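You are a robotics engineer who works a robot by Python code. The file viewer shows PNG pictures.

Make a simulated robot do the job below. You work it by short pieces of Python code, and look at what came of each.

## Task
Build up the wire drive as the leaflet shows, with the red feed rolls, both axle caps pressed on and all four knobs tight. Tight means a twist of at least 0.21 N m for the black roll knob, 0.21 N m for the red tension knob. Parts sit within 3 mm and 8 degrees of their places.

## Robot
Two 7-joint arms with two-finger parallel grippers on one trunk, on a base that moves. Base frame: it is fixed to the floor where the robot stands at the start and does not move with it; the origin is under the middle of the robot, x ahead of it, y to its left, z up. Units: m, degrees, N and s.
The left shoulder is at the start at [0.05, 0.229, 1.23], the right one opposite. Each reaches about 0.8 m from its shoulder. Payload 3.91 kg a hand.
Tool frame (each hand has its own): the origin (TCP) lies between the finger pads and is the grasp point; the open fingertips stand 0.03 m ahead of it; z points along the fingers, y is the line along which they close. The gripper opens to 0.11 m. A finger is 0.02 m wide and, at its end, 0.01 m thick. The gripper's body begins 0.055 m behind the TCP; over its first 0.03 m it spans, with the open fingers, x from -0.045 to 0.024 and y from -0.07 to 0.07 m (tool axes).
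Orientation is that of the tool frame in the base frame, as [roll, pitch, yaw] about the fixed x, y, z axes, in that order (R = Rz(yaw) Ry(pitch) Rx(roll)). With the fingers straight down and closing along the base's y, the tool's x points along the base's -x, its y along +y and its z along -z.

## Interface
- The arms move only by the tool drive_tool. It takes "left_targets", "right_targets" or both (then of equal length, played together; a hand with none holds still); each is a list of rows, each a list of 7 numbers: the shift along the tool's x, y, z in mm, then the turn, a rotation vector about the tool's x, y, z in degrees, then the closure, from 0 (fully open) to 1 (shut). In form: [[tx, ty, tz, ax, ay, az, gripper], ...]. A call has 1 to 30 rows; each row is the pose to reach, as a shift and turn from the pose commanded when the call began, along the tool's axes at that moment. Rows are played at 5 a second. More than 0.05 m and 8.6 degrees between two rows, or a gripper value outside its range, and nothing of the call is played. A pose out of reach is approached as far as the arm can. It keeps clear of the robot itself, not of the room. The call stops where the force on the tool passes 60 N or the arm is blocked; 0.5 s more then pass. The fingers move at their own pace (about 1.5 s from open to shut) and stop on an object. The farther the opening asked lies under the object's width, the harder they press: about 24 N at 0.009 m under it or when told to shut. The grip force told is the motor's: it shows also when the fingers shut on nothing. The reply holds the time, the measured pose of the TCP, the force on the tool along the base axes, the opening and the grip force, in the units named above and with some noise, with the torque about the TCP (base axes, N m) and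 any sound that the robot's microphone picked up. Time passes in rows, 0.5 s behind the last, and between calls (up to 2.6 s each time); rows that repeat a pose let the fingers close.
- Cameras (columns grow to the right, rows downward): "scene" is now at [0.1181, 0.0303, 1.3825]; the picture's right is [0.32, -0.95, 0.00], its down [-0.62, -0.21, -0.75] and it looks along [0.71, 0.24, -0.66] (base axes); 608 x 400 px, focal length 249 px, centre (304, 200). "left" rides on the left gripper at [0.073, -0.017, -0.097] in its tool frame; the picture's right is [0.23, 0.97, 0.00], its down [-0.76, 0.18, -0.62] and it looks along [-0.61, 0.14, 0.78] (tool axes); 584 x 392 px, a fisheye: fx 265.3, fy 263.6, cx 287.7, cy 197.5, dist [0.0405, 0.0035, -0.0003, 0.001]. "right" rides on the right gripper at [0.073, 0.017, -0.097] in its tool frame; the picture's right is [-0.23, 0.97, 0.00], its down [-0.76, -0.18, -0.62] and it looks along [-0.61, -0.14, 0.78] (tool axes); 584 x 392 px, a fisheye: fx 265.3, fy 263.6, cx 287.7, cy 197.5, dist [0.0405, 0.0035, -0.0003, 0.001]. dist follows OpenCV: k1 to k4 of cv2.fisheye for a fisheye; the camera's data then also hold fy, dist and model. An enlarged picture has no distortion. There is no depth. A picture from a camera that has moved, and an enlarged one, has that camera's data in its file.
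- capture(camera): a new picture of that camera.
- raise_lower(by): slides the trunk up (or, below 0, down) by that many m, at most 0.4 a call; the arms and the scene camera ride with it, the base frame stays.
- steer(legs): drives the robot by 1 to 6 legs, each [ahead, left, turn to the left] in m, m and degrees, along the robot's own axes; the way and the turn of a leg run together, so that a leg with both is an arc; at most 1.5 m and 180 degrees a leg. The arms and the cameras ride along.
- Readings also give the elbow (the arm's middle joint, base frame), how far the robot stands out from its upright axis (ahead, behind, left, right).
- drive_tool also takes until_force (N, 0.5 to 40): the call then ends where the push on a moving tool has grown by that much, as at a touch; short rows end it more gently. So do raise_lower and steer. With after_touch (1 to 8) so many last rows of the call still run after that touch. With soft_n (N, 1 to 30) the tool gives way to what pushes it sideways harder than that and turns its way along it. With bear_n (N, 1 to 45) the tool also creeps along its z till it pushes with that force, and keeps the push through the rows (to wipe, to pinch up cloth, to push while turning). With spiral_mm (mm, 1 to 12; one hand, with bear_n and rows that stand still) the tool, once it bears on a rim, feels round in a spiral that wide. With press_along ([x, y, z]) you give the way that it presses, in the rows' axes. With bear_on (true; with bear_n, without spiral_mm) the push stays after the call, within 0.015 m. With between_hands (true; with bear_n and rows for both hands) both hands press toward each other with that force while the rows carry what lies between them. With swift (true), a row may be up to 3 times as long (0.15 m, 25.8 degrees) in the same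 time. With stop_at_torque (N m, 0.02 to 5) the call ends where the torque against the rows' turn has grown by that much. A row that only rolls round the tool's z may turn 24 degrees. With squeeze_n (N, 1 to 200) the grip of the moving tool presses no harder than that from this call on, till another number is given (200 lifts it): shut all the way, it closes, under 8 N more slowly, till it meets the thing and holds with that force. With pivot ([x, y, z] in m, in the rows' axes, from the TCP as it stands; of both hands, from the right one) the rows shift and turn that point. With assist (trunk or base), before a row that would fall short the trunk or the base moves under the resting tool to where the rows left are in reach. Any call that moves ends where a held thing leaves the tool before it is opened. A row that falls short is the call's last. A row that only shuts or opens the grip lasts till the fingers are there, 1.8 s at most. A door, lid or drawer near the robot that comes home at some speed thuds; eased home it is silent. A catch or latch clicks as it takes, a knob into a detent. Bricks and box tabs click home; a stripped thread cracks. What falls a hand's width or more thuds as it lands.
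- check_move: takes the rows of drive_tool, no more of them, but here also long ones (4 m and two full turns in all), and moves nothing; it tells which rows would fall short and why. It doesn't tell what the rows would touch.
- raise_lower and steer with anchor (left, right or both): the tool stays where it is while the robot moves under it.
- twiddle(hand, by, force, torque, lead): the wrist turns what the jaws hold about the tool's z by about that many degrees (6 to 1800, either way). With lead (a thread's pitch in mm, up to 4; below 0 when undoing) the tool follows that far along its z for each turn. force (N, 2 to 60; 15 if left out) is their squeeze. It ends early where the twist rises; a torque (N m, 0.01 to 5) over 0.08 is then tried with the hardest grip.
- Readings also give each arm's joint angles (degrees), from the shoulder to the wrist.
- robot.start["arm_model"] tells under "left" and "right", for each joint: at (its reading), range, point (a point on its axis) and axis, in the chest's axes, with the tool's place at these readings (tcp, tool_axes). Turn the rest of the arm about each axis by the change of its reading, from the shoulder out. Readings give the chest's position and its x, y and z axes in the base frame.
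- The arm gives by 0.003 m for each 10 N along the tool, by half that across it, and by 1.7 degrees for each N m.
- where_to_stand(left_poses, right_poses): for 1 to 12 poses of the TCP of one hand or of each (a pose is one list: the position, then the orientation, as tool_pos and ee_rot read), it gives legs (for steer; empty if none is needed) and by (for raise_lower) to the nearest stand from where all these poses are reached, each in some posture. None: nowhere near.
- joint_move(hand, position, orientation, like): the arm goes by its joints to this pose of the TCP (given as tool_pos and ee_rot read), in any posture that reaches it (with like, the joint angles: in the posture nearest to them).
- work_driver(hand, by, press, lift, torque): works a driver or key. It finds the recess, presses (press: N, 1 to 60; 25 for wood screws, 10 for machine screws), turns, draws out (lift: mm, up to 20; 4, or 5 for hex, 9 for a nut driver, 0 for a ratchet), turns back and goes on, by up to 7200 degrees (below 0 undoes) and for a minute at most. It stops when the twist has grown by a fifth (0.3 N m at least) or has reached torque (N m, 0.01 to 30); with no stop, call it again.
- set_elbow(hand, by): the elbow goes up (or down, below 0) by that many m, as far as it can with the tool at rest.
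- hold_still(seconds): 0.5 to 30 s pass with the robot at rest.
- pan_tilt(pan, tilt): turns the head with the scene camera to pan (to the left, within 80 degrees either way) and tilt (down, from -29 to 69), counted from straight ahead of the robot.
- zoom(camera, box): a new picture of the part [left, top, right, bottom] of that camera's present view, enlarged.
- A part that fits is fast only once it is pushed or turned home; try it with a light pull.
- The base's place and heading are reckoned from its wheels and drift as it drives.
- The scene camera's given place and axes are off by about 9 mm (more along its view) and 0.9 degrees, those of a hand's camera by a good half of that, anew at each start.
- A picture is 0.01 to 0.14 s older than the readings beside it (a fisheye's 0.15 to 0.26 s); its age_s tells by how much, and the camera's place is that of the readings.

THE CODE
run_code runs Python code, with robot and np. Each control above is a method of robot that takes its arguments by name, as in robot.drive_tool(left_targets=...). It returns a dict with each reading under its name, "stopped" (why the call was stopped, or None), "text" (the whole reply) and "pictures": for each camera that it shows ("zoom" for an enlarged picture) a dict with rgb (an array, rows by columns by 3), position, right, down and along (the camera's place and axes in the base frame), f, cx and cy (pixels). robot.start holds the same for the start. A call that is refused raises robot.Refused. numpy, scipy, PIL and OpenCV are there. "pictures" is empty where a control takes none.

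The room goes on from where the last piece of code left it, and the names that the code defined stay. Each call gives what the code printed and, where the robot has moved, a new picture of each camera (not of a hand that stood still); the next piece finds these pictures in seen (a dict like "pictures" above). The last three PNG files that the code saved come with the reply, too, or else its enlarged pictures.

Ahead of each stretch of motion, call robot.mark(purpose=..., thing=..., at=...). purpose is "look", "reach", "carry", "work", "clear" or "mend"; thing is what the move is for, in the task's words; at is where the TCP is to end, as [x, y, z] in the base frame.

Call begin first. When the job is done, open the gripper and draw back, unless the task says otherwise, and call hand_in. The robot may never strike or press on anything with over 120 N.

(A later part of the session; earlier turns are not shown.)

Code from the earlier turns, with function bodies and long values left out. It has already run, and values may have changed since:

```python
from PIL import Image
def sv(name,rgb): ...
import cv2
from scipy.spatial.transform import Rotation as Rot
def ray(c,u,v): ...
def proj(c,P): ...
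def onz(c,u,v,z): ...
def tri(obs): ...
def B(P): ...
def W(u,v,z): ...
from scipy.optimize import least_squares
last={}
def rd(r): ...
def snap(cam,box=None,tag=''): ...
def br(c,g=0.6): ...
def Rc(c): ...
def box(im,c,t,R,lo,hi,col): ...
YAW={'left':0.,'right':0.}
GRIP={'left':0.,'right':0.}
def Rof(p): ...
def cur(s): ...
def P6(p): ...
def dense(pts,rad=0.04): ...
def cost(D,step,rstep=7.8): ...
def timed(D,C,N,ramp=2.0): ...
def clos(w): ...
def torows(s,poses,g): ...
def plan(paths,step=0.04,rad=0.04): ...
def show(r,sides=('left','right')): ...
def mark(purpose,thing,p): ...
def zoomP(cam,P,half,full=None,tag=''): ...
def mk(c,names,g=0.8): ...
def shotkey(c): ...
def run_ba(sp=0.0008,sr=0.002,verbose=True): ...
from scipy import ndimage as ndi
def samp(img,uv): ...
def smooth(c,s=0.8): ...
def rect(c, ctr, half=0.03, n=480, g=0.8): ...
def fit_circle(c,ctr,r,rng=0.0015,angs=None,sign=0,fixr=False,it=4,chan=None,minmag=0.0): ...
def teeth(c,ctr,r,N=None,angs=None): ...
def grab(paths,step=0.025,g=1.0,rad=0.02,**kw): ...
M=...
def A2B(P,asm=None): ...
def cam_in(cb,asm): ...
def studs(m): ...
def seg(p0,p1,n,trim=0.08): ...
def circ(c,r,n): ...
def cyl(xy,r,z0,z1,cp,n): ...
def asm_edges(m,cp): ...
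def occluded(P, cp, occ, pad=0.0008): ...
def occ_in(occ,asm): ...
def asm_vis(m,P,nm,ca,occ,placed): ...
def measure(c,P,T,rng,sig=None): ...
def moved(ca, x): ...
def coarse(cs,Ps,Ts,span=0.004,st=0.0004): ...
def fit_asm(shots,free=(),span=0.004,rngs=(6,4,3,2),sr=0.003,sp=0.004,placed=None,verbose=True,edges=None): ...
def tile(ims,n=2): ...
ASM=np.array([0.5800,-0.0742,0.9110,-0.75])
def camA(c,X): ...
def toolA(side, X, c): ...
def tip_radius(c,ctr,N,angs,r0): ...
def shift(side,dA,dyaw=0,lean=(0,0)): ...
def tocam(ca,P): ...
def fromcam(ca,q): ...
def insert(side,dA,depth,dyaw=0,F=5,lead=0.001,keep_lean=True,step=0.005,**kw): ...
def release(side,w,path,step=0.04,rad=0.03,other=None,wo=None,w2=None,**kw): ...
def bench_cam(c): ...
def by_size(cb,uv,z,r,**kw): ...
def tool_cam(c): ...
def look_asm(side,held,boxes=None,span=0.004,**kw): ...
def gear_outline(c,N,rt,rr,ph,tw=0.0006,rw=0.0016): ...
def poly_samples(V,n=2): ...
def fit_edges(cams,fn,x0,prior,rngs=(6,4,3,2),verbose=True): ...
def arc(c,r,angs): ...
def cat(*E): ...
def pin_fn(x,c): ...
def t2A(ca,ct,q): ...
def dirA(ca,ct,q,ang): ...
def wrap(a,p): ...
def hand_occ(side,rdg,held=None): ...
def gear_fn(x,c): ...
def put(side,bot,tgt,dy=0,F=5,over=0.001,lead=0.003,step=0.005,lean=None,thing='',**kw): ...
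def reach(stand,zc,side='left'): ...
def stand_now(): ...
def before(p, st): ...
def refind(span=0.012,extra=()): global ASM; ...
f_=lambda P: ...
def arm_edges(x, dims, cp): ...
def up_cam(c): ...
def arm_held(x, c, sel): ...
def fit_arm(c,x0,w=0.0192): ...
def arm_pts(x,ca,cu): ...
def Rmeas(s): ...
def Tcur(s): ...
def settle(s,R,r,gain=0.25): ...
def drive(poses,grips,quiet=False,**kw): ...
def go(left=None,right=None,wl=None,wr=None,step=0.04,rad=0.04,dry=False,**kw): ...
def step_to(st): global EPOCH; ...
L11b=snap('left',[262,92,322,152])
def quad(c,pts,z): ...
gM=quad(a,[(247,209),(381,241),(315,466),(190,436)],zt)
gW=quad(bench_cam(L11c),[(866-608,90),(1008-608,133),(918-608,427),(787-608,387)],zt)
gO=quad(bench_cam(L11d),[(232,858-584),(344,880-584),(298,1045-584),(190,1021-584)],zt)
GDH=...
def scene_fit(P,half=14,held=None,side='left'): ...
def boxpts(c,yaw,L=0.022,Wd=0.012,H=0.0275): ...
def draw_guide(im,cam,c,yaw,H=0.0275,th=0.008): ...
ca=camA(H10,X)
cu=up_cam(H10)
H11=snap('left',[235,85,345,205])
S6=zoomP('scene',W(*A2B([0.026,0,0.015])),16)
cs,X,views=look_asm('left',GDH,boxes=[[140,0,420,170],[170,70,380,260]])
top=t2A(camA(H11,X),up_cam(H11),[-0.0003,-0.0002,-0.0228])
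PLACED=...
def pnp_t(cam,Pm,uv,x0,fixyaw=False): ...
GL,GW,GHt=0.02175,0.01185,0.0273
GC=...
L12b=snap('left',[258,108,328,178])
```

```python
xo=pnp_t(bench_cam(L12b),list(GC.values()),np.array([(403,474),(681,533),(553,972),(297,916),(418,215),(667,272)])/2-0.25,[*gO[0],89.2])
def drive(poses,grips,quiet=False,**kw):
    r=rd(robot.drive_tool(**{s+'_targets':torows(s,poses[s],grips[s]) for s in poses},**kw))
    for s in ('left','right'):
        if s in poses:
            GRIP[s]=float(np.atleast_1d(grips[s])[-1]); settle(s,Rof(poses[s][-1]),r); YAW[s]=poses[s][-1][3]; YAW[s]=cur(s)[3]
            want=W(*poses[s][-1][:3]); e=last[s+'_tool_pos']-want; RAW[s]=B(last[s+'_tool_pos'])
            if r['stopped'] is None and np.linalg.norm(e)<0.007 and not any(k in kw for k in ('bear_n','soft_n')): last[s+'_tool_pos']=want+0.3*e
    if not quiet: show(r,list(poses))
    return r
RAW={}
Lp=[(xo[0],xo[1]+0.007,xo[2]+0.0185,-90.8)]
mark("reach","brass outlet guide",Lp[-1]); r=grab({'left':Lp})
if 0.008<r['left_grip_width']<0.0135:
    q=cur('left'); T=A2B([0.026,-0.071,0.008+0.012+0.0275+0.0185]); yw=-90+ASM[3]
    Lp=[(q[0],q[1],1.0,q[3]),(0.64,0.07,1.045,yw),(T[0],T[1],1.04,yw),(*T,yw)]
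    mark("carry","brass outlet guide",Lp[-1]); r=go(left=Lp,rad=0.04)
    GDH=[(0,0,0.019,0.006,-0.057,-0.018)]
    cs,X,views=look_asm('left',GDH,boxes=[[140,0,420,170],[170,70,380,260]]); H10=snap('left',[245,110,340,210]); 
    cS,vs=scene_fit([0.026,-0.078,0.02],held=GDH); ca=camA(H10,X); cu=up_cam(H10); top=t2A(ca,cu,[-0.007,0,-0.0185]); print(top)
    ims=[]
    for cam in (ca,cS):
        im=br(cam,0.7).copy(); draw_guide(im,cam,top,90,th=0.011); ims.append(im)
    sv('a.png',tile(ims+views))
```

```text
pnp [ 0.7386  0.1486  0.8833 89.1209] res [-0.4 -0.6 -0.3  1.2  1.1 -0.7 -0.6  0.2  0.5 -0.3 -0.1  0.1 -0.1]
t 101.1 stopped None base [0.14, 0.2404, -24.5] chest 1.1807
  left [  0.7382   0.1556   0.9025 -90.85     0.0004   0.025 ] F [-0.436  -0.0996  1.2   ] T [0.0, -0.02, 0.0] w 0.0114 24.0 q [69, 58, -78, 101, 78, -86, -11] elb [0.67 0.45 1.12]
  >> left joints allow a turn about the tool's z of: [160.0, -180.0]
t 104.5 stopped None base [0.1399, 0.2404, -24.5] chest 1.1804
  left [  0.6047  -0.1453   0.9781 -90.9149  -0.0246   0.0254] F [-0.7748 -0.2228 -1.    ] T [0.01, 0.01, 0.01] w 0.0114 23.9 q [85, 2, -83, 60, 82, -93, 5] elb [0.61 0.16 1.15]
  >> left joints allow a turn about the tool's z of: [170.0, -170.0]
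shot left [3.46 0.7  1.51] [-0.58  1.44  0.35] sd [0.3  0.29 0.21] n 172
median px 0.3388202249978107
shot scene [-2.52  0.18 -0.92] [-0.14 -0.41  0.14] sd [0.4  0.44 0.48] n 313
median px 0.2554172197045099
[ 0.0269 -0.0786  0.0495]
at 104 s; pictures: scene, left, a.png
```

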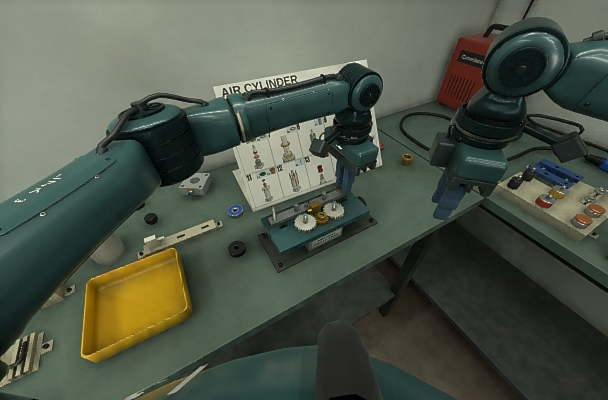

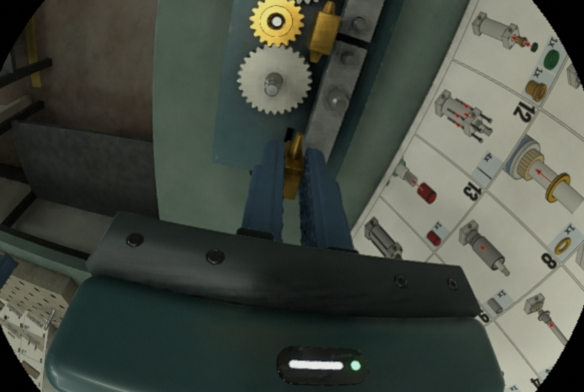

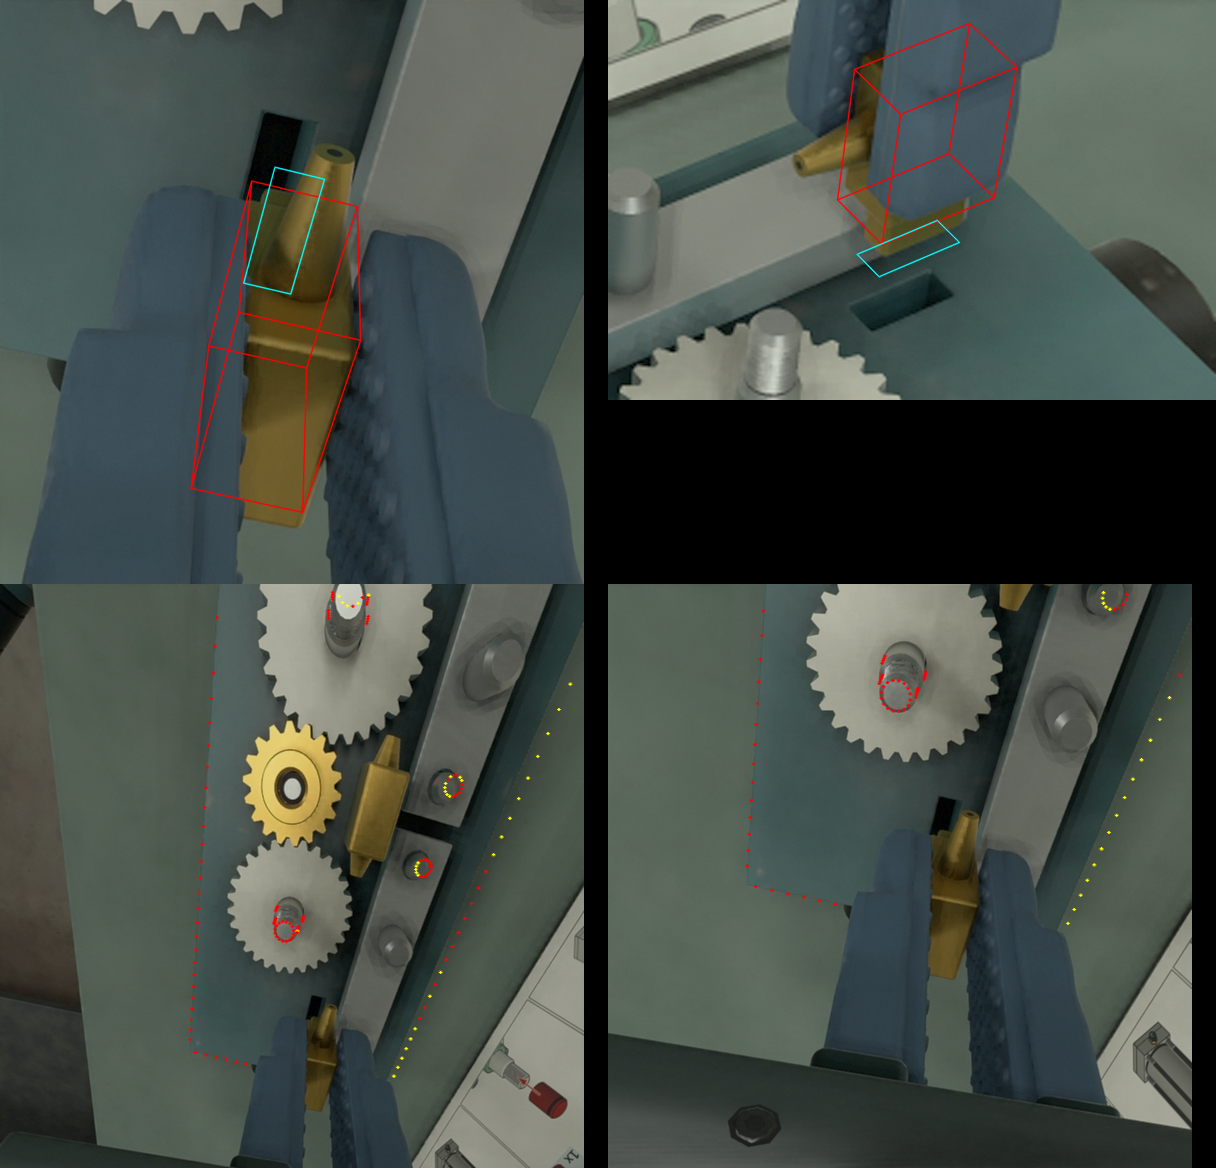

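```python
def coarse3(cs,Ps,Ts,span=0.004,st=0.0005,zs=(-0.005,-0.004,-0.003,-0.002,-0.001,0,0.001,0.002,0.003,0.004,0.005)):
    g1=np.arange(-span,span+1e-9,st); D=np.array([(x,y,z) for x in g1 for y in g1 for z in zs]); sc=np.zeros(len(D))
    for c,P,T in zip(cs,Ps,Ts):
        if len(P)==0: continue
        g=ndi.gaussian_filter(c['rgb'].astype(np.float32),(1.8,1.8,0)); gx,gy=np.gradient(g,axis=1),np.gradient(g,axis=0)
        t=proj(c,P+T*1e-4)-proj(c,P); t/=np.linalg.norm(t,axis=1)[:,None]+1e-12; n=np.stack([-t[:,1],t[:,0]],1)
        uv=np.round(proj(c,(P[None]+D[:,None]).reshape(-1,3))).astype(int).reshape(len(D),len(P),2); x=np.clip(uv[...,0],0,gx.shape[1]-1); y=np.clip(uv[...,1],0,gx.shape[0]-1)
        sc+=np.minimum(np.linalg.norm(gx[y,x]*n[None,:,:1]+gy[y,x]*n[None,:,1:],axis=2),2.5).sum(1)
    return D[sc.argmax()]
import inspect
def fit_asm(shots,span=0.004,rngs=(6,4,3,2),sr=0.003,sp=0.004,verbose=True,edges=None):
    edges=edges or EDGES; m=M; cs,occ=shots[0]; b=[cam_in(bench_cam(c),ASM) for c in cs]; occ=occ_in(occ,ASM); X=np.zeros(6)
    P,T,nm=edges(m,b[0]['position']); v=[asm_vis(m,P,nm,ca,occ,PLACED) for ca in b]
    if span: X[:3]=-coarse3(b,[P[i] for i in v],[T[i] for i in v],span,max(0.0005,span/12),**({} if cs[0]['cam']!='scene' else {'zs':(-0.002,0,0.002)}))
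    for rng in rngs:
        D=[]; P,T,nm=edges(m,b[0]['position']+X[:3])
        for j,ca in enumerate(b):
            cm=moved(ca,X); v=asm_vis(m,P,nm,cm,occ,PLACED)
            if v.sum(): D.append((j,v)+measure(cm,P[v],T[v],rng))
        f=lambda x:np.concatenate([((proj(moved(b[j],x),P[v])-q)*n).sum(1)*w/0.7 for j,v,q,n,w in D]+[x/np.array([sp]*3+[sr]*3)])
        s=least_squares(f,X,loss='soft_l1' if rng>4 else 'cauchy',x_scale=1e-3,max_nfev=20); X=s.x
    sd=np.sqrt(np.diag(np.linalg.inv(s.jac.T@s.jac))); w=np.concatenate([d[4] for d in D]); good=((w>0.3)&(np.abs(s.fun[:-6])<1.5*w)).sum()
    if verbose: print('plate fit',cs[0]['cam'],(X[:3]*1000).round(2),np.degrees(X[3:]).round(2),'sd',(sd[:3]*1000).round(2),'good %d of %d'%(good,len(w)))
    views=[]
    for j,v,q,n,w in D:
        cm=moved(b[j],X); im=br(cm,0.8).copy()
        for p,ww in zip(proj(cm,P[v]),w): cv2.circle(im,tuple(np.round(p*16).astype(int)),16,(255,0,0) if ww>0.3 else (255,255,0),-1,cv2.LINE_AA,4)
        views.append(im)
    return m,X[None],views
EDGES=asm_edges
m,X,views=fit_asm([(cs,hand_occ('left',cs[0]['rd'],GDH))]); X=X[0]; ca=camA(H10,X); print('tool',t2A(ca,cu,[0,0,0]))
# nozzle tip: once from the rack picture, then in both views of the held guide
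o,d=ray(bench_cam(L12b),626/2-0.25,66/2-0.25); e=np.array([np.cos(np.radians(xo[3])),np.sin(np.radians(xo[3])),0]); NZ=o+d*((xo[2]-0.0116)-o[2])/d[2]-xo[:3]; print('nozzle from top centre',NZ@e,NZ)
tip,er=tri([(ca,335,153),(cS,801-608,166)]); print(tip,er)
top=tip-[0,NZ@e,-0.0116]; print('top',top,'in hand',fromcam(cu,tocam(ca,top)))
ims=[]
for cam in (ca,cS):
    im=br(cam,0.7).copy(); draw_guide(im,cam,top,90,th=0.011); ims.append(im)
sv('a.png',tile(ims+views))
```

```text
plate fit left [-0.96 -0.6   6.49] [ 0.3  -0.32  0.17] sd [0.18 0.26 0.15] good 214 of 234
tool [ 0.0259 -0.0713  0.0724]
nozzle from top centre 0.025330472581622236 [ 0.0004  0.0253 -0.0116]
[ 0.0269 -0.055   0.04  ] [0.0004210584389091039, 0.0004210584389091183]
top [ 0.0269 -0.0803  0.0516] in hand [-0.0092 -0.0009 -0.0207]
at 104 s; pictures: a.png
```

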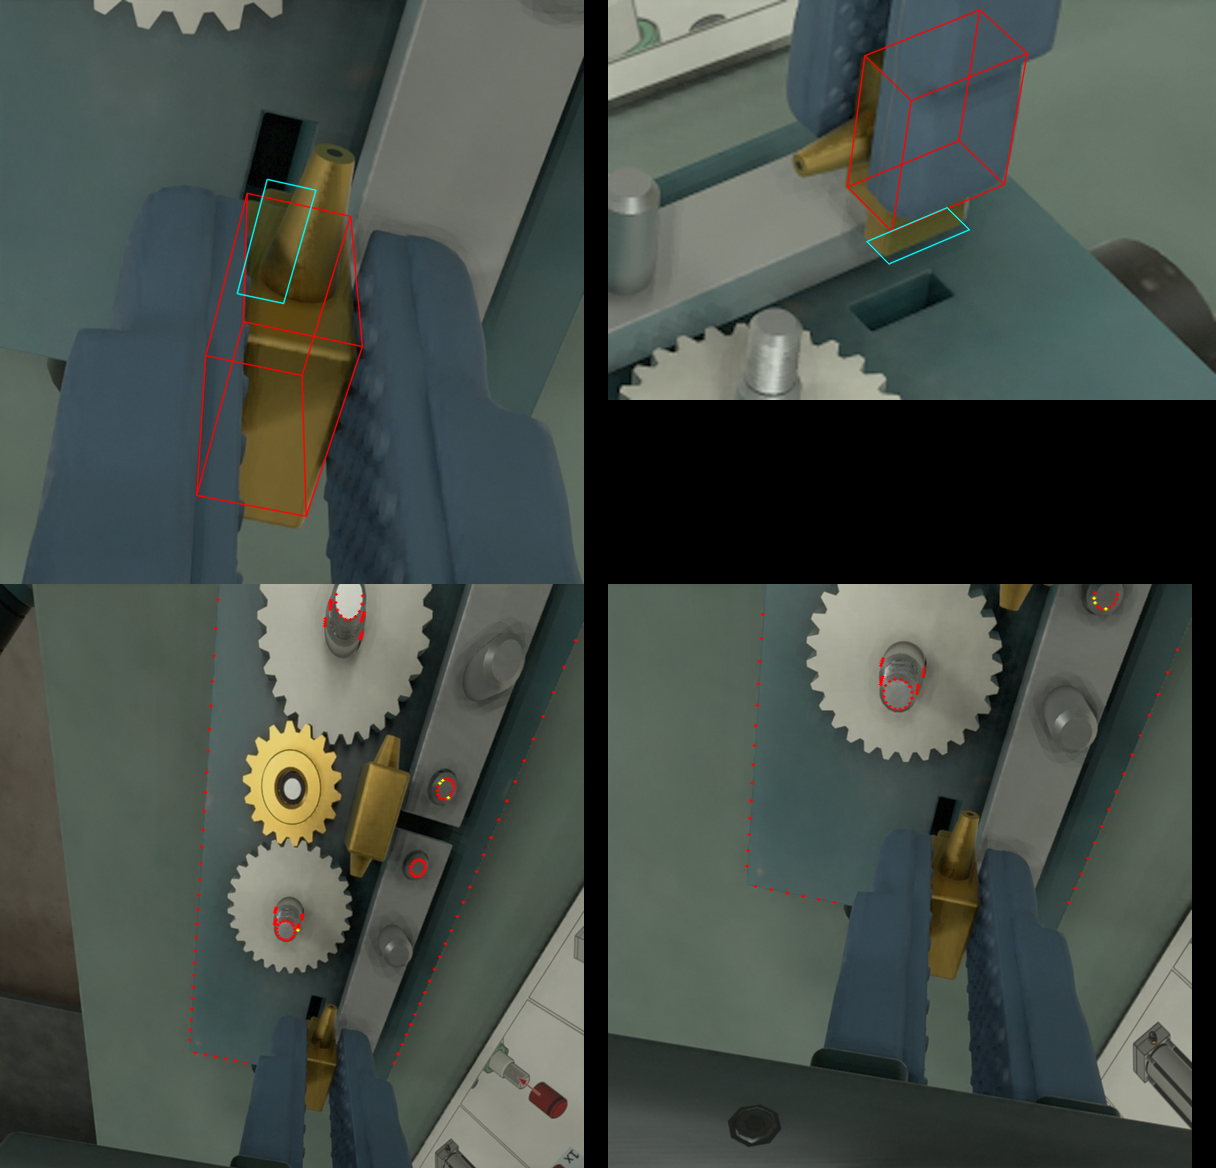

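```python
def sync(side,tA): last[side+'_tool_pos']=W(*A2B(tA))
def big(c,box,k,g=0.6): im=Image.fromarray(br(c,g)).crop(box); return np.array(im.resize((im.width*k,im.height*k),Image.BICUBIC))
sv('a.png',tile([big(H10,(200,100,400,560),2,0.5),big(cS,(170,30,400,350),3,0.55)]))
```

```text
at 104 s; pictures: a.png
```

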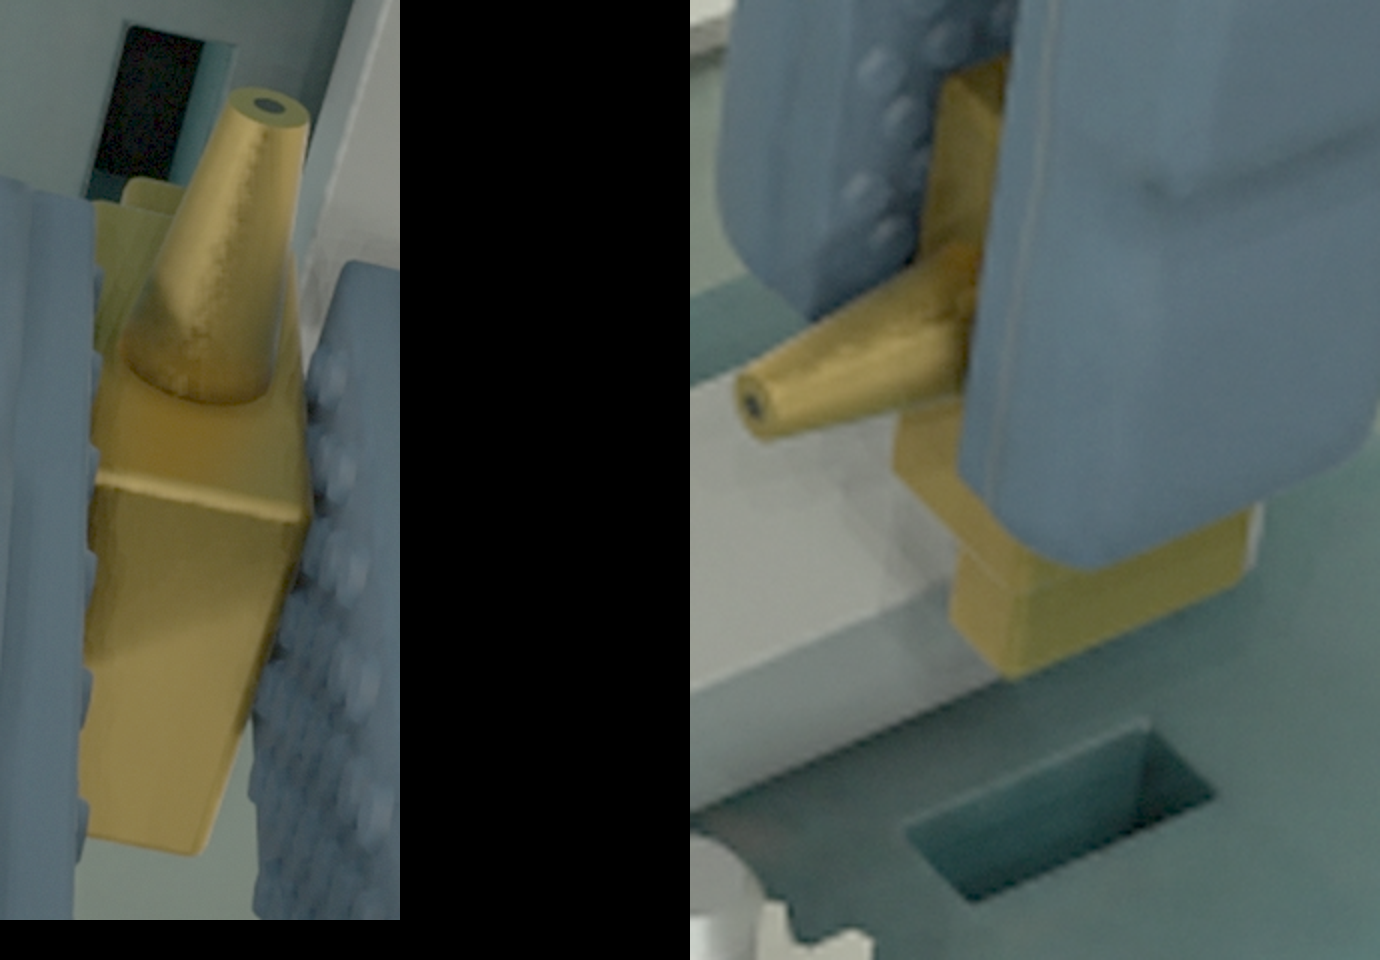

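```python
def fit_guide(obs,x0,free_shape=True,sgn=1):
    def pts(x):
        d=dict(GC); d['tip']=(sgn*x[7],0,-x[8]); T=x[6]
        d.update(tFL=(0.008,0.003,-GHt-T),tBL=(0.008,-0.003,-GHt-T),tFR=(-0.008,0.003,-GHt-T),tc=(0,0,-GHt-T),bFR=(-GL/2,GW/2,-GHt),bc=(0,0,-GHt))
        R=Rot.from_rotvec(np.radians([x[4],x[5],0]))*Rot.from_euler('z',x[3],degrees=True); return {k:R.apply(v)+x[:3] for k,v in d.items()}
    x0=np.array(x0,float); pr=np.array([0.01]*3+[1,2,1]+([0.002,0.001,0.001] if free_shape else [0.0001]*3))
    f=lambda x:np.concatenate([proj(c,pts(x)[n])-(u,v) for c,n,u,v in obs]+[(x-x0)/pr])
    s=least_squares(f,x0,x_scale=pr); print('guide',s.x,'res',np.round(s.fun[:-9],1)); return s.x,pts(s.x)
ob_=[(ca,'tip',334.3,152.8),(ca,'BL',356.3,359.3),(ca,'BR',301.3,528.8),(ca,'bFL',247.3,199.3),(ca,'tFL',263.8,186.8),(cS,'tip',191,164.7),(cS,'BL',254,56.3),(cS,'bBL',237,186.3),(cS,'bFL',279,227),(cS,'tBL',256.7,237),(cS,'tFL',277,257),(cS,'tFR',354.3,222)]
xg,PG=fit_guide(ob_,[*top,90,0,0,0.010,0.025,0.0116]); print(PG['tc'],PG['bc'])
print('slot corners seen',[onz(cS,170+(u-690)/3-0.33,30+v/3-0.33,0).round(4) for u,v in ((905,826),(1146,720),(1218,795),(972,904))],[onz(ca,200+u/2-.25,100+v/2-.25,0).round(4) for u,v in ((126,22),(237,44))])
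```

```text
guide [ 0.0267 -0.0808  0.0524 90.3959  1.4167 -0.4181  0.0104  0.0257  0.0122] res [ 1.3 -2.8  1.3 -3.3  2.2 -8.  -0.5 -1.8  4.1 -4.5  4.8 -2.   7.3 -6.3  2.6 -5.2  5.1 -1.2  0.3 -3.3  2.2 -0.7  4.9  1.4]
[ 0.027  -0.0799  0.0147] [ 0.0269 -0.0801  0.0251]
slot corners seen [array([ 0.0295, -0.0702,  0.    ]), array([ 0.0296, -0.0866,  0.    ]), array([ 0.0229, -0.0864,  0.    ]), array([ 0.0227, -0.0698, -0.    ])] [array([ 0.0227, -0.0696,  0.    ]), array([ 0.0298, -0.0694,  0.    ])]
at 104 s; pictures: none, as the robot has not moved
```

```python
Xold=X.copy(); print('old',t2A(ca,cu,[0,0,0]))
cs,X,views=look_asm('left',GDH,boxes=[[140,0,420,170],[170,70,380,260]]); H10b=snap('left',[245,110,340,210]); ca=camA(H10b,X); print('new',t2A(ca,cu,[0,0,0]),H10b['age_s'],H10['age_s'])
cS2,vs=scene_fit([0.026,-0.078,0.02],held=GDH)
print(np.abs(H10b['rgb'].astype(float)-H10['rgb']).mean(),cS2['box'],cS['box'])
sv('a.png',tile([big(H10b,(200,100,400,560),2,0.5),big(cS2,(170,30,400,350),3,0.55)]))
```

```text
old [ 0.0259 -0.0713  0.0724]
plate fit left [-0.93 -0.64  6.52] [ 0.31 -0.31  0.17] sd [0.18 0.26 0.15] good 211 of 234
new [ 0.0259 -0.0713  0.0724] 0.202 0.202
plate fit scene [-2.49  0.19 -0.89] [-0.14 -0.4   0.14] sd [0.41 0.44 0.48] good 288 of 315
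0.8298109401388628 [np.float64(322.89617356160375), np.float64(179.46681376090365), np.float64(365.4561735616038), np.float64(207.46681376090365)] [np.float64(322.89617356160375), np.float64(179.46681376090365), np.float64(365.4561735616038), np.float64(207.46681376090365)]
at 104 s; pictures: a.png
```

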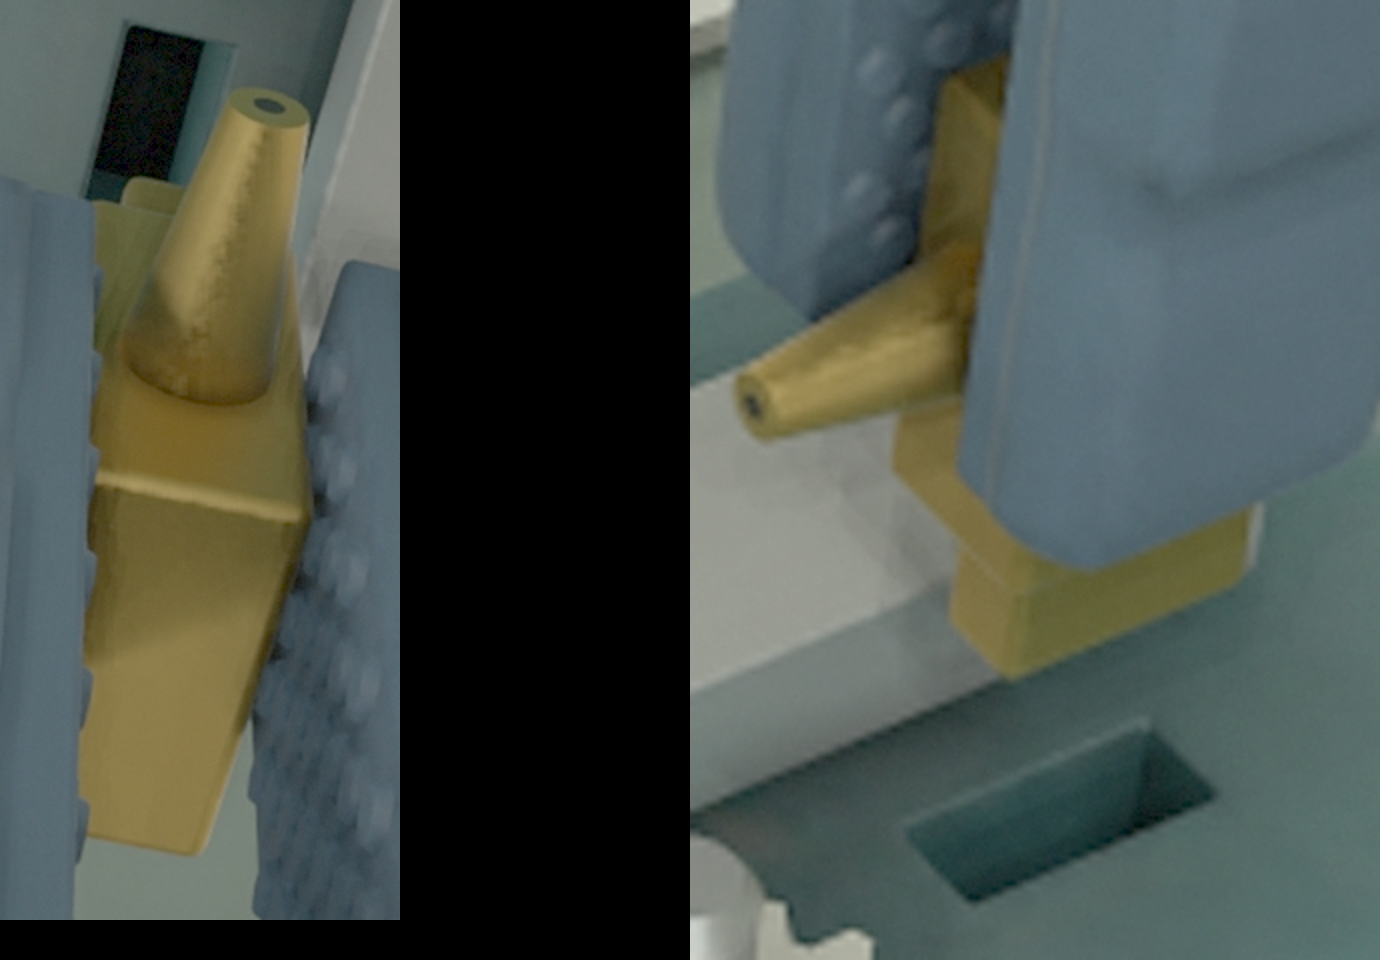

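```python
best=[]
for dz in (0,0.0005,0.001,0.0015,0.002,0.003):
    c2=dict(ca,position=ca['position']-[0,0,dz]); xg,PG=fit_guide([(c2 if c is not cS else c,n,u,v) for c,n,u,v in ob_],[*top,90,0,0,0.010,0.025,0.0116]); print(dz,PG['tc'],PG['bc'])
```

```text
guide [ 0.0267 -0.0808  0.0524 90.396   1.4287 -0.4075  0.0104  0.0257  0.0122] res [ 1.3 -2.8  1.3 -3.3  2.2 -8.  -0.5 -1.8  4.1 -4.5  4.8 -2.   7.3 -6.3  2.7 -5.2  5.1 -1.2  0.3 -3.3  2.2 -0.7  4.9  1.4]
0 [ 0.027  -0.0799  0.0147] [ 0.0269 -0.0801  0.0251]
guide [ 0.0266 -0.0805  0.0524 90.3777  1.2554 -0.4464  0.0103  0.0257  0.0121] res [ 1.2 -2.3  1.3 -3.   1.9 -6.6 -0.9 -1.4  3.7 -3.6  4.1 -1.7  6.2 -5.5  2.  -4.6  4.4 -0.6 -0.2 -3.1  1.7 -0.5  4.5  1.4]
0.0005 [ 0.0269 -0.0797  0.0148] [ 0.0268 -0.0799  0.0251]
guide [ 0.0265 -0.0802  0.0525 90.3592  1.0808 -0.4862  0.0103  0.0257  0.012 ] res [ 1.  -1.9  1.2 -2.6  1.6 -5.2 -1.4 -1.1  3.4 -2.8  3.4 -1.3  5.2 -4.7  1.3 -4.   3.7  0.1 -0.6 -2.8  1.3 -0.3  4.1  1.5]
0.001 [ 0.0268 -0.0795  0.0149] [ 0.0267 -0.0797  0.0252]
guide [ 0.0264 -0.08    0.0526 90.3403  0.9049 -0.5271  0.0102  0.0257  0.0118] res [ 0.8 -1.4  1.2 -2.2  1.2 -3.8 -1.8 -0.7  3.  -1.9  2.6 -1.   4.2 -3.9  0.7 -3.4  3.   0.7 -1.1 -2.6  0.8 -0.   3.7  1.5]
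0.0015 [ 0.0267 -0.0794  0.0151] [ 0.0266 -0.0795  0.0253]
guide [ 0.0263 -0.0797  0.0526 90.321   0.7277 -0.5691  0.0101  0.0256  0.0117] res [ 0.6 -1.   1.1 -1.9  0.9 -2.5 -2.3 -0.3  2.6 -1.1  1.9 -0.7  3.1 -3.1  0.  -2.8  2.4  1.4 -1.6 -2.4  0.3  0.3  3.3  1.5]
0.002 [ 0.0266 -0.0792  0.0152] [ 0.0265 -0.0793  0.0253]
guide [ 0.0261 -0.0791  0.0527 90.2815  0.3694 -0.6561  0.01    0.0256  0.0115] res [ 0.3 -0.1  1.  -1.1  0.3  0.3 -3.2  0.5  1.9  0.6  0.4  0.   1.  -1.4 -1.3 -1.6  1.   2.8 -2.5 -1.9 -0.7  0.8  2.5  1.6]
0.003 [ 0.0265 -0.0789  0.0154] [ 0.0264 -0.0789  0.0254]
at 104 s; pictures: none, as the robot has not moved
```

```python
sync('left',t2A(ca,cu,[0,0,0])-[0,0,0.003])
def plan(paths,step=0.04,rad=0.04):
    Ds={s:dense([cur(s)]+list(p),rad) for s,p in paths.items()}; Cs={s:cost(D,step) for s,D in Ds.items()}
    N=int(np.ceil(max(C[-1] for C in Cs.values())+2)); N=max(N,2); out={}
    for s in Ds:
        P=timed(Ds[s],Cs[s],N); prev=P[-2] if N>1 else Ds[s][0]
        out[s]=np.vstack([P[:-1],P[-1]+0.08*(prev-P[-1]),P[-1]])   # ease out
    return out
r=put('left',(0.0265,-0.0789,0.0254),(0.026,-0.078,0),0,thing='brass outlet guide')
H11=snap('left',[235,85,345,205]); S6=zoomP('scene',W(*A2B([0.026,-0.078,0.015])),16); sv('a.png',tile([br(H11,0.7),br(S6,0.7)]))
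```

```text
t 106.2 stopped None base [0.1399, 0.2404, -24.5] chest 1.1805
  left [  0.6045  -0.145    0.9548 -90.9149  -0.0246   0.0254] F [-1.9315  2.6323  3.1   ] T [0.03, 0.15, 0.03] w 0.0114 24.1 q [82, 2, -84, 59, 81, -91, 4] elb [0.61 0.16 1.14]
  >> left joints allow a turn about the tool's z of: [170.0, -170.0]
  down 26.6 mm; the seat is at 25.4
at 106 s; pictures: scene, left, a.png
```

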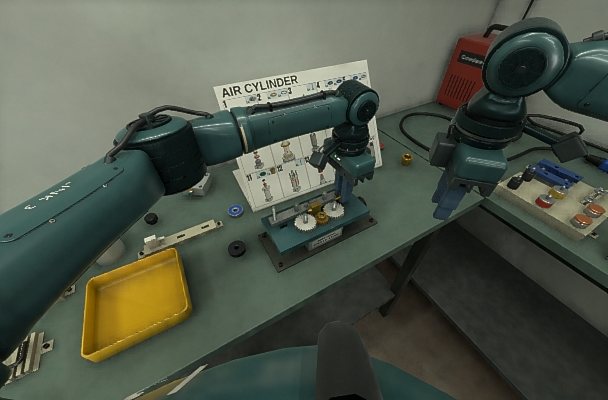

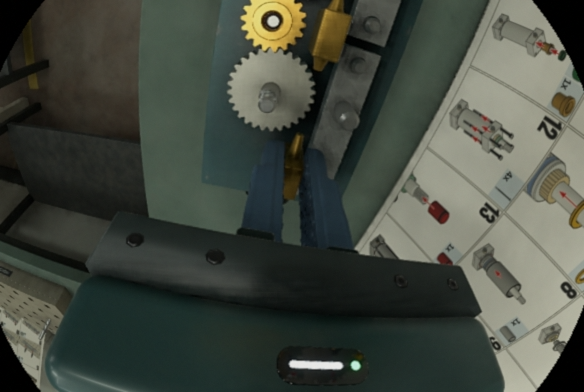

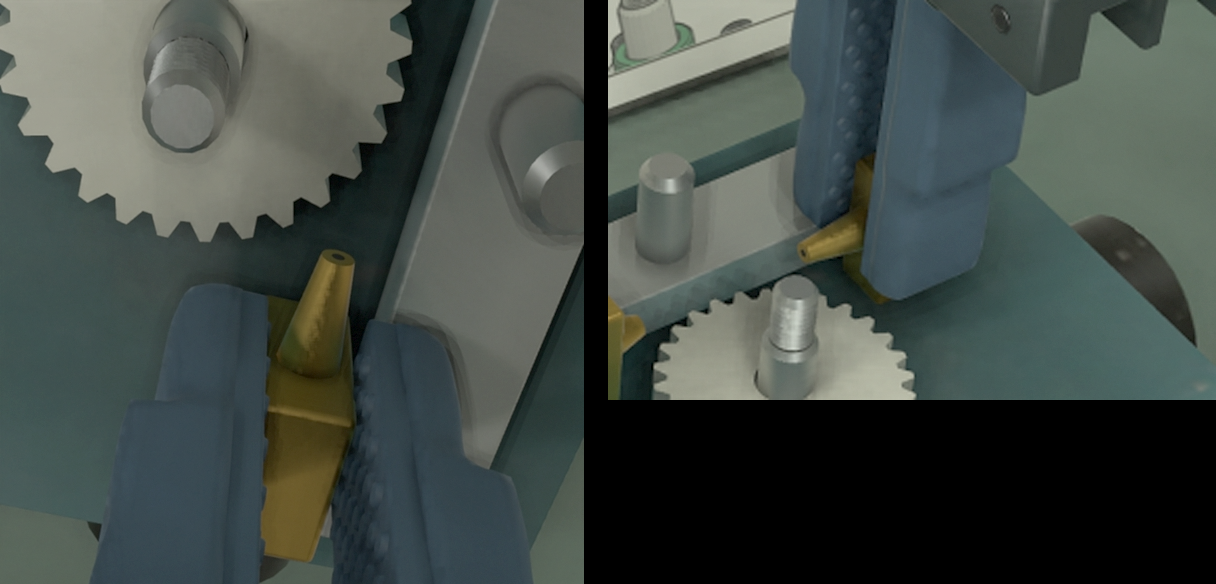

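```python
cs,X,views=look_asm('left',GDH,boxes=[[140,0,420,170],[170,70,380,260]]); ca=camA(H11,X); cu=up_cam(H11); tA=t2A(ca,cu,[0,0,0]); print('tool',tA,'nozzle',onz(ca,339,257,0.0158)); sync('left',tA)
PLACED+=[('b',0.026,-0.078,0,0.006,0.011,0,0.0275),('b',0.026,-0.06,0,0.0035,0.008,0.0125,0.0195)]
def release_grab(side,w,path,w2,step=0.04,rad=0.03,g=1.0):
    P=np.vstack([cur(side),plan({side:path},step,rad)[side]]); P=np.vstack([P,P[-1]]); z0=P[0][2]
    k=next((i for i,p in enumerate(P) if p[2]>z0+0.045),len(P)-3)+1
    return drive({side:P},{side:[clos(w)]*k+[clos(w2)]*(len(P)-k-1)+[g]})
q=cur('left'); gp=gW[0]-[0,0.007,0]
Lp=[(q[0],q[1],1.03,q[3]),(0.65,0.10,1.035,-90.8),(gp[0],gp[1],1.0,-90.9),(gp[0],gp[1],0.8865+0.0190,-90.9)]
mark("reach","white inlet guide",Lp[-1]); r=release_grab('left',0.017,Lp,0.026)
H9=snap('left',[245,85,345,185]); sv('b.png',br(H9,0.7))
if 0.008<r['left_grip_width']<0.0135:
    q=cur('left'); T=A2B([0.026,0.071,0.008+0.010+0.0275+0.0190]); yw=-90+ASM[3]
    Lp=[(q[0],q[1],1.0,q[3]),(0.63,0.07,1.04,yw),(T[0],T[1],1.035,yw),(*T,yw)]
    mark("carry","white inlet guide",Lp[-1]); r=go(left=Lp,rad=0.03)
    cs,X,views=look_asm('left',GDH,boxes=[[150,0,400,170],[170,70,380,260]]); H10=snap('left',[245,90,345,190]); 
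    cS,vs=scene_fit([0.026,0.078,0.02],held=GDH); ca=camA(H10,X); cu=up_cam(H10); top=t2A(ca,cu,[0.007,0,-0.019]); print(top)
    ims=[]
    for cam in (ca,cS):
        im=br(cam,0.7).copy(); draw_guide(im,cam,top,90,th=0.010); ims.append(im)
    sv('a.png',tile(ims+views))
```

```text
plate fit left [ 0.29 -1.41  1.77] [ 0.39 -0.19  0.07] sd [0.13 0.15 0.12] good 178 of 208
tool [ 0.0266 -0.0716  0.0441] nozzle [ 0.0268 -0.054   0.0158]
t 111.5 stopped None base [0.14, 0.2404, -24.5] chest 1.1782
  left [  0.7401   0.2524   0.9045 -90.9     -0.       0.    ] F [ 2.571  -0.0092 -0.9   ] T [0.04, -0.12, -0.05] w 0.0112 24.3 q [69, 76, -82, 110, 80, -79, -18] elb [0.63 0.52 1.15]
  >> left joints allow a turn about the tool's z of: [150.0, -190.0]
t 114.6 stopped None base [0.1399, 0.2403, -24.5] chest 1.1779
  left [  0.6066  -0.0033   0.9759 -90.9147   0.0742  -0.0512] F [ 0.0735 -0.1208  0.1   ] T [0.04, -0.05, -0.03] w 0.0112 23.4 q [81, 29, -81, 100, 82, -96, 17] elb [0.68 0.29 1.14]
  >> left joints allow a turn about the tool's z of: [190.0, -160.0]
plate fit left [-1.38 -1.16  0.54] [ 0.37 -0.26  0.09] sd [0.2  0.23 0.13] good 197 of 211
plate fit scene [-2.41 -0.03 -0.54] [-0.02 -0.43  0.04] sd [0.49 0.46 0.45] good 288 of 322
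[0.0251 0.0774 0.045 ]
at 115 s; pictures: scene, left, b.png, a.png
```

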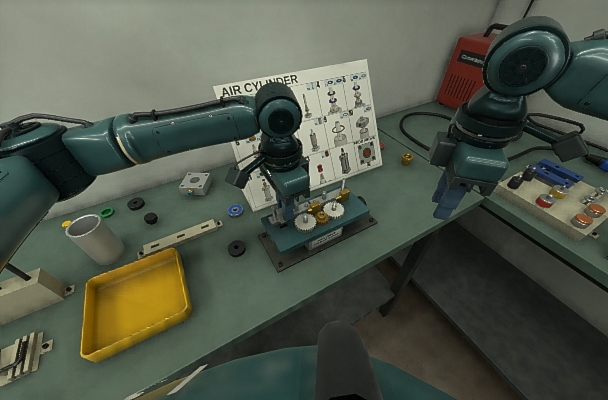

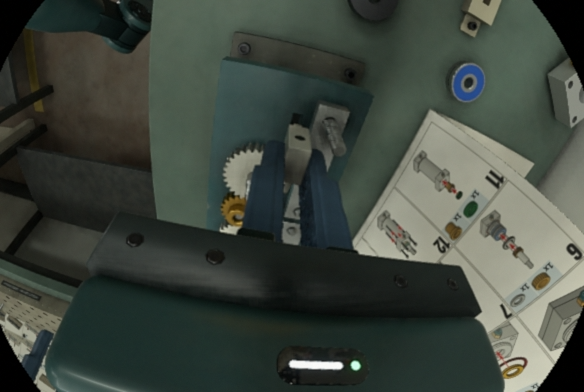

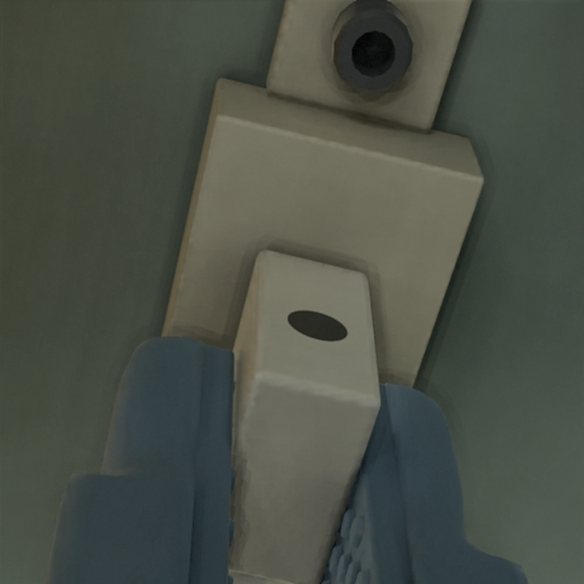

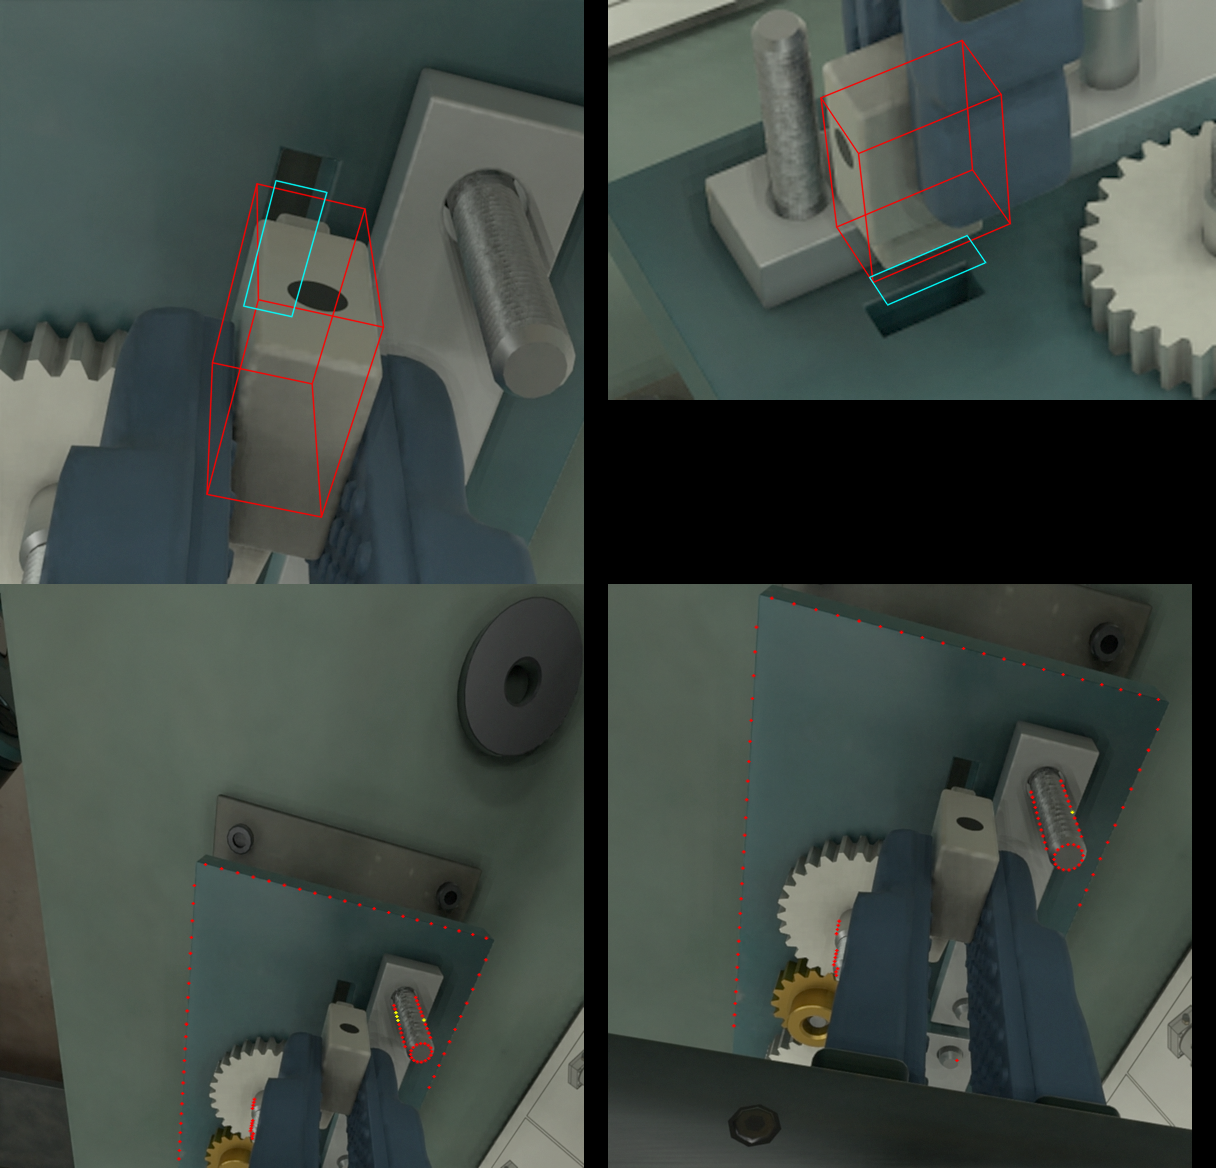

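```python
ZB=0.850
sv('a.png',tile([big(H10,(200,130,420,580),2,0.7),big(cS,(180,30,410,350),3,0.7)]))
```

```text
at 115 s; pictures: a.png
```

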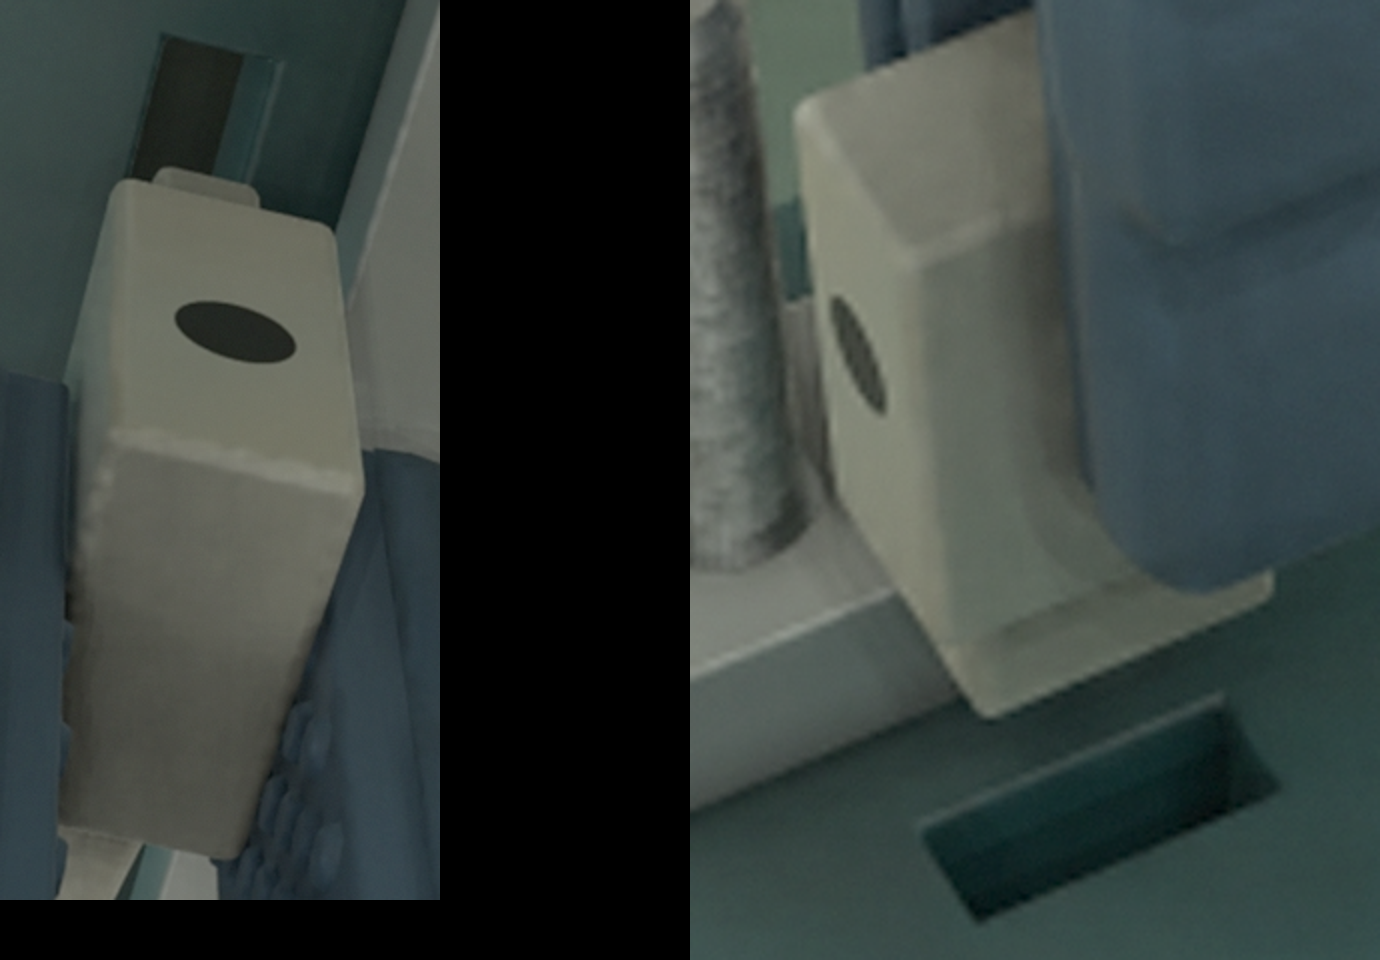

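```python
h=lambda u,v:(200+u/2-.25,130+v/2-.25); s_=lambda u,v:(180+(u-690)/3-.33,30+v/3-.33)
ob_=[(ca,n,*h(u,v)) for n,u,v in [('tip',236,332),('FL',108,430),('BL',367,490),('BR',236,863),('bFL',114,175),('bBL',335,226),('tFL',160,163),('tBL',260,186)]]+[(cS,n,*s_(u,v)) for n,u,v in [('tip',859,355),('BL',793,104),('FL',912,262),('bFL',945,650),('tFL',984,722),('tFR',1277,595)]]
res=[]
for dz in (0,0.001,0.002):
    c2=dict(ca,position=ca['position']-[0,0,dz]); xg,PG=fit_guide([(c2 if c is not cS else c,n,u,v) for c,n,u,v in ob_],[0.0255,0.077,0.049,90,0,0,0.010,0.011,0.0116]); print(dz,PG['tc'],PG['bc']); res.append((xg,PG))
```

```text
guide [ 0.0249  0.0764  0.0519 89.9497  0.6858 -0.8064  0.0098  0.0113  0.0117] res [-0.5 -1.1  0.3 -0.4 -0.9 -1.8  0.8  0.1  0.8 -0.3  0.5  0.1 -1.6 -0.9  1.  -0.   0.9 -1.2  2.1 -3.2 -0.1  0.1  0.1  0.4 -0.  -0.8  1.4  0. ]
0 [0.0254 0.0769 0.0148] [0.0253 0.0768 0.0246]
guide [ 0.0248  0.0767  0.0516 90.0453  0.669  -0.7678  0.0096  0.0113  0.0115] res [-0.5  0.4 -0.   0.9 -0.4 -0.6  1.3  2.3  0.4  0.1  0.7  0.5 -1.9  0.3  1.   1.2 -0.5  0.4  0.6 -0.9 -1.5  2.3 -1.2  2.6 -1.3  0.4  0.1  1.1]
0.001 [0.0253 0.0771 0.0148] [0.0252 0.077  0.0243]
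guide [ 0.0248  0.077   0.0514 90.1404  0.6532 -0.7293  0.0093  0.0113  0.0114] res [-0.4  1.8 -0.3  2.1  0.2  0.6  1.8  4.6 -0.1  0.5  0.9  0.8 -2.2  1.5  1.   2.4 -2.   2.1 -0.9  1.5 -2.9  4.6 -2.4  4.9 -2.6  1.6 -1.3  2.1]
0.002 [0.0252 0.0774 0.0148] [0.0251 0.0773 0.0241]
at 115 s; pictures: none, as the robot has not moved
```

```python
tA=t2A(ca,cu,[0,0,0]); print(tA); sync('left',tA)
r=put('left',(0.0254,0.0770,0.0245),(0.026,0.078,0),0,thing='white inlet guide')
H11=snap('left',[235,85,345,205]); S6=zoomP('scene',W(*A2B([0.026,0.078,0.015])),16); sv('a.png',tile([br(H11,0.7),br(S6,0.7)]))
cs,X,views=look_asm('left',GDH,boxes=[[150,0,400,170],[170,70,380,260]]); print('tool',t2A(camA(H11,X),up_cam(H11),[0,0,0]),'seated at',tA[2]-0.0245)
```

```text
[0.0249 0.0703 0.064 ]
t 116.8 stopped stopped in row 7 (left hand): the force on the tool changed by as much as was asked; the commanded pose now lies on the row's line, as far along as the tool got base [0.14, 0.2404, -24.5] chest 1.1778
  left [  0.6074  -0.0018   0.9515 -90.9359   0.1298  -0.0897] F [0.2368 0.9715 0.1   ] T [0.03, -0.02, 0.02] w 0.0112 23.8 q [78, 30, -82, 100, 80, -94, 16] elb [0.67 0.29 1.13]
  >> left joints allow a turn about the tool's z of: [190.0, -160.0]
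  >> stopped in row 7 (left hand): the force on the tool changed by as much as was asked; the commanded pose now lies on the row's line, as far along as the tool got
  down 24.5 mm; the seat is at 24.5
plate fit left [-1.16 -1.11  1.41] [ 0.28 -0.32  0.07] sd [0.18 0.2  0.12] good 176 of 188
tool [0.026  0.0717 0.0406] seated at 0.03951747610599541
at 117 s; pictures: scene, left, a.png
```

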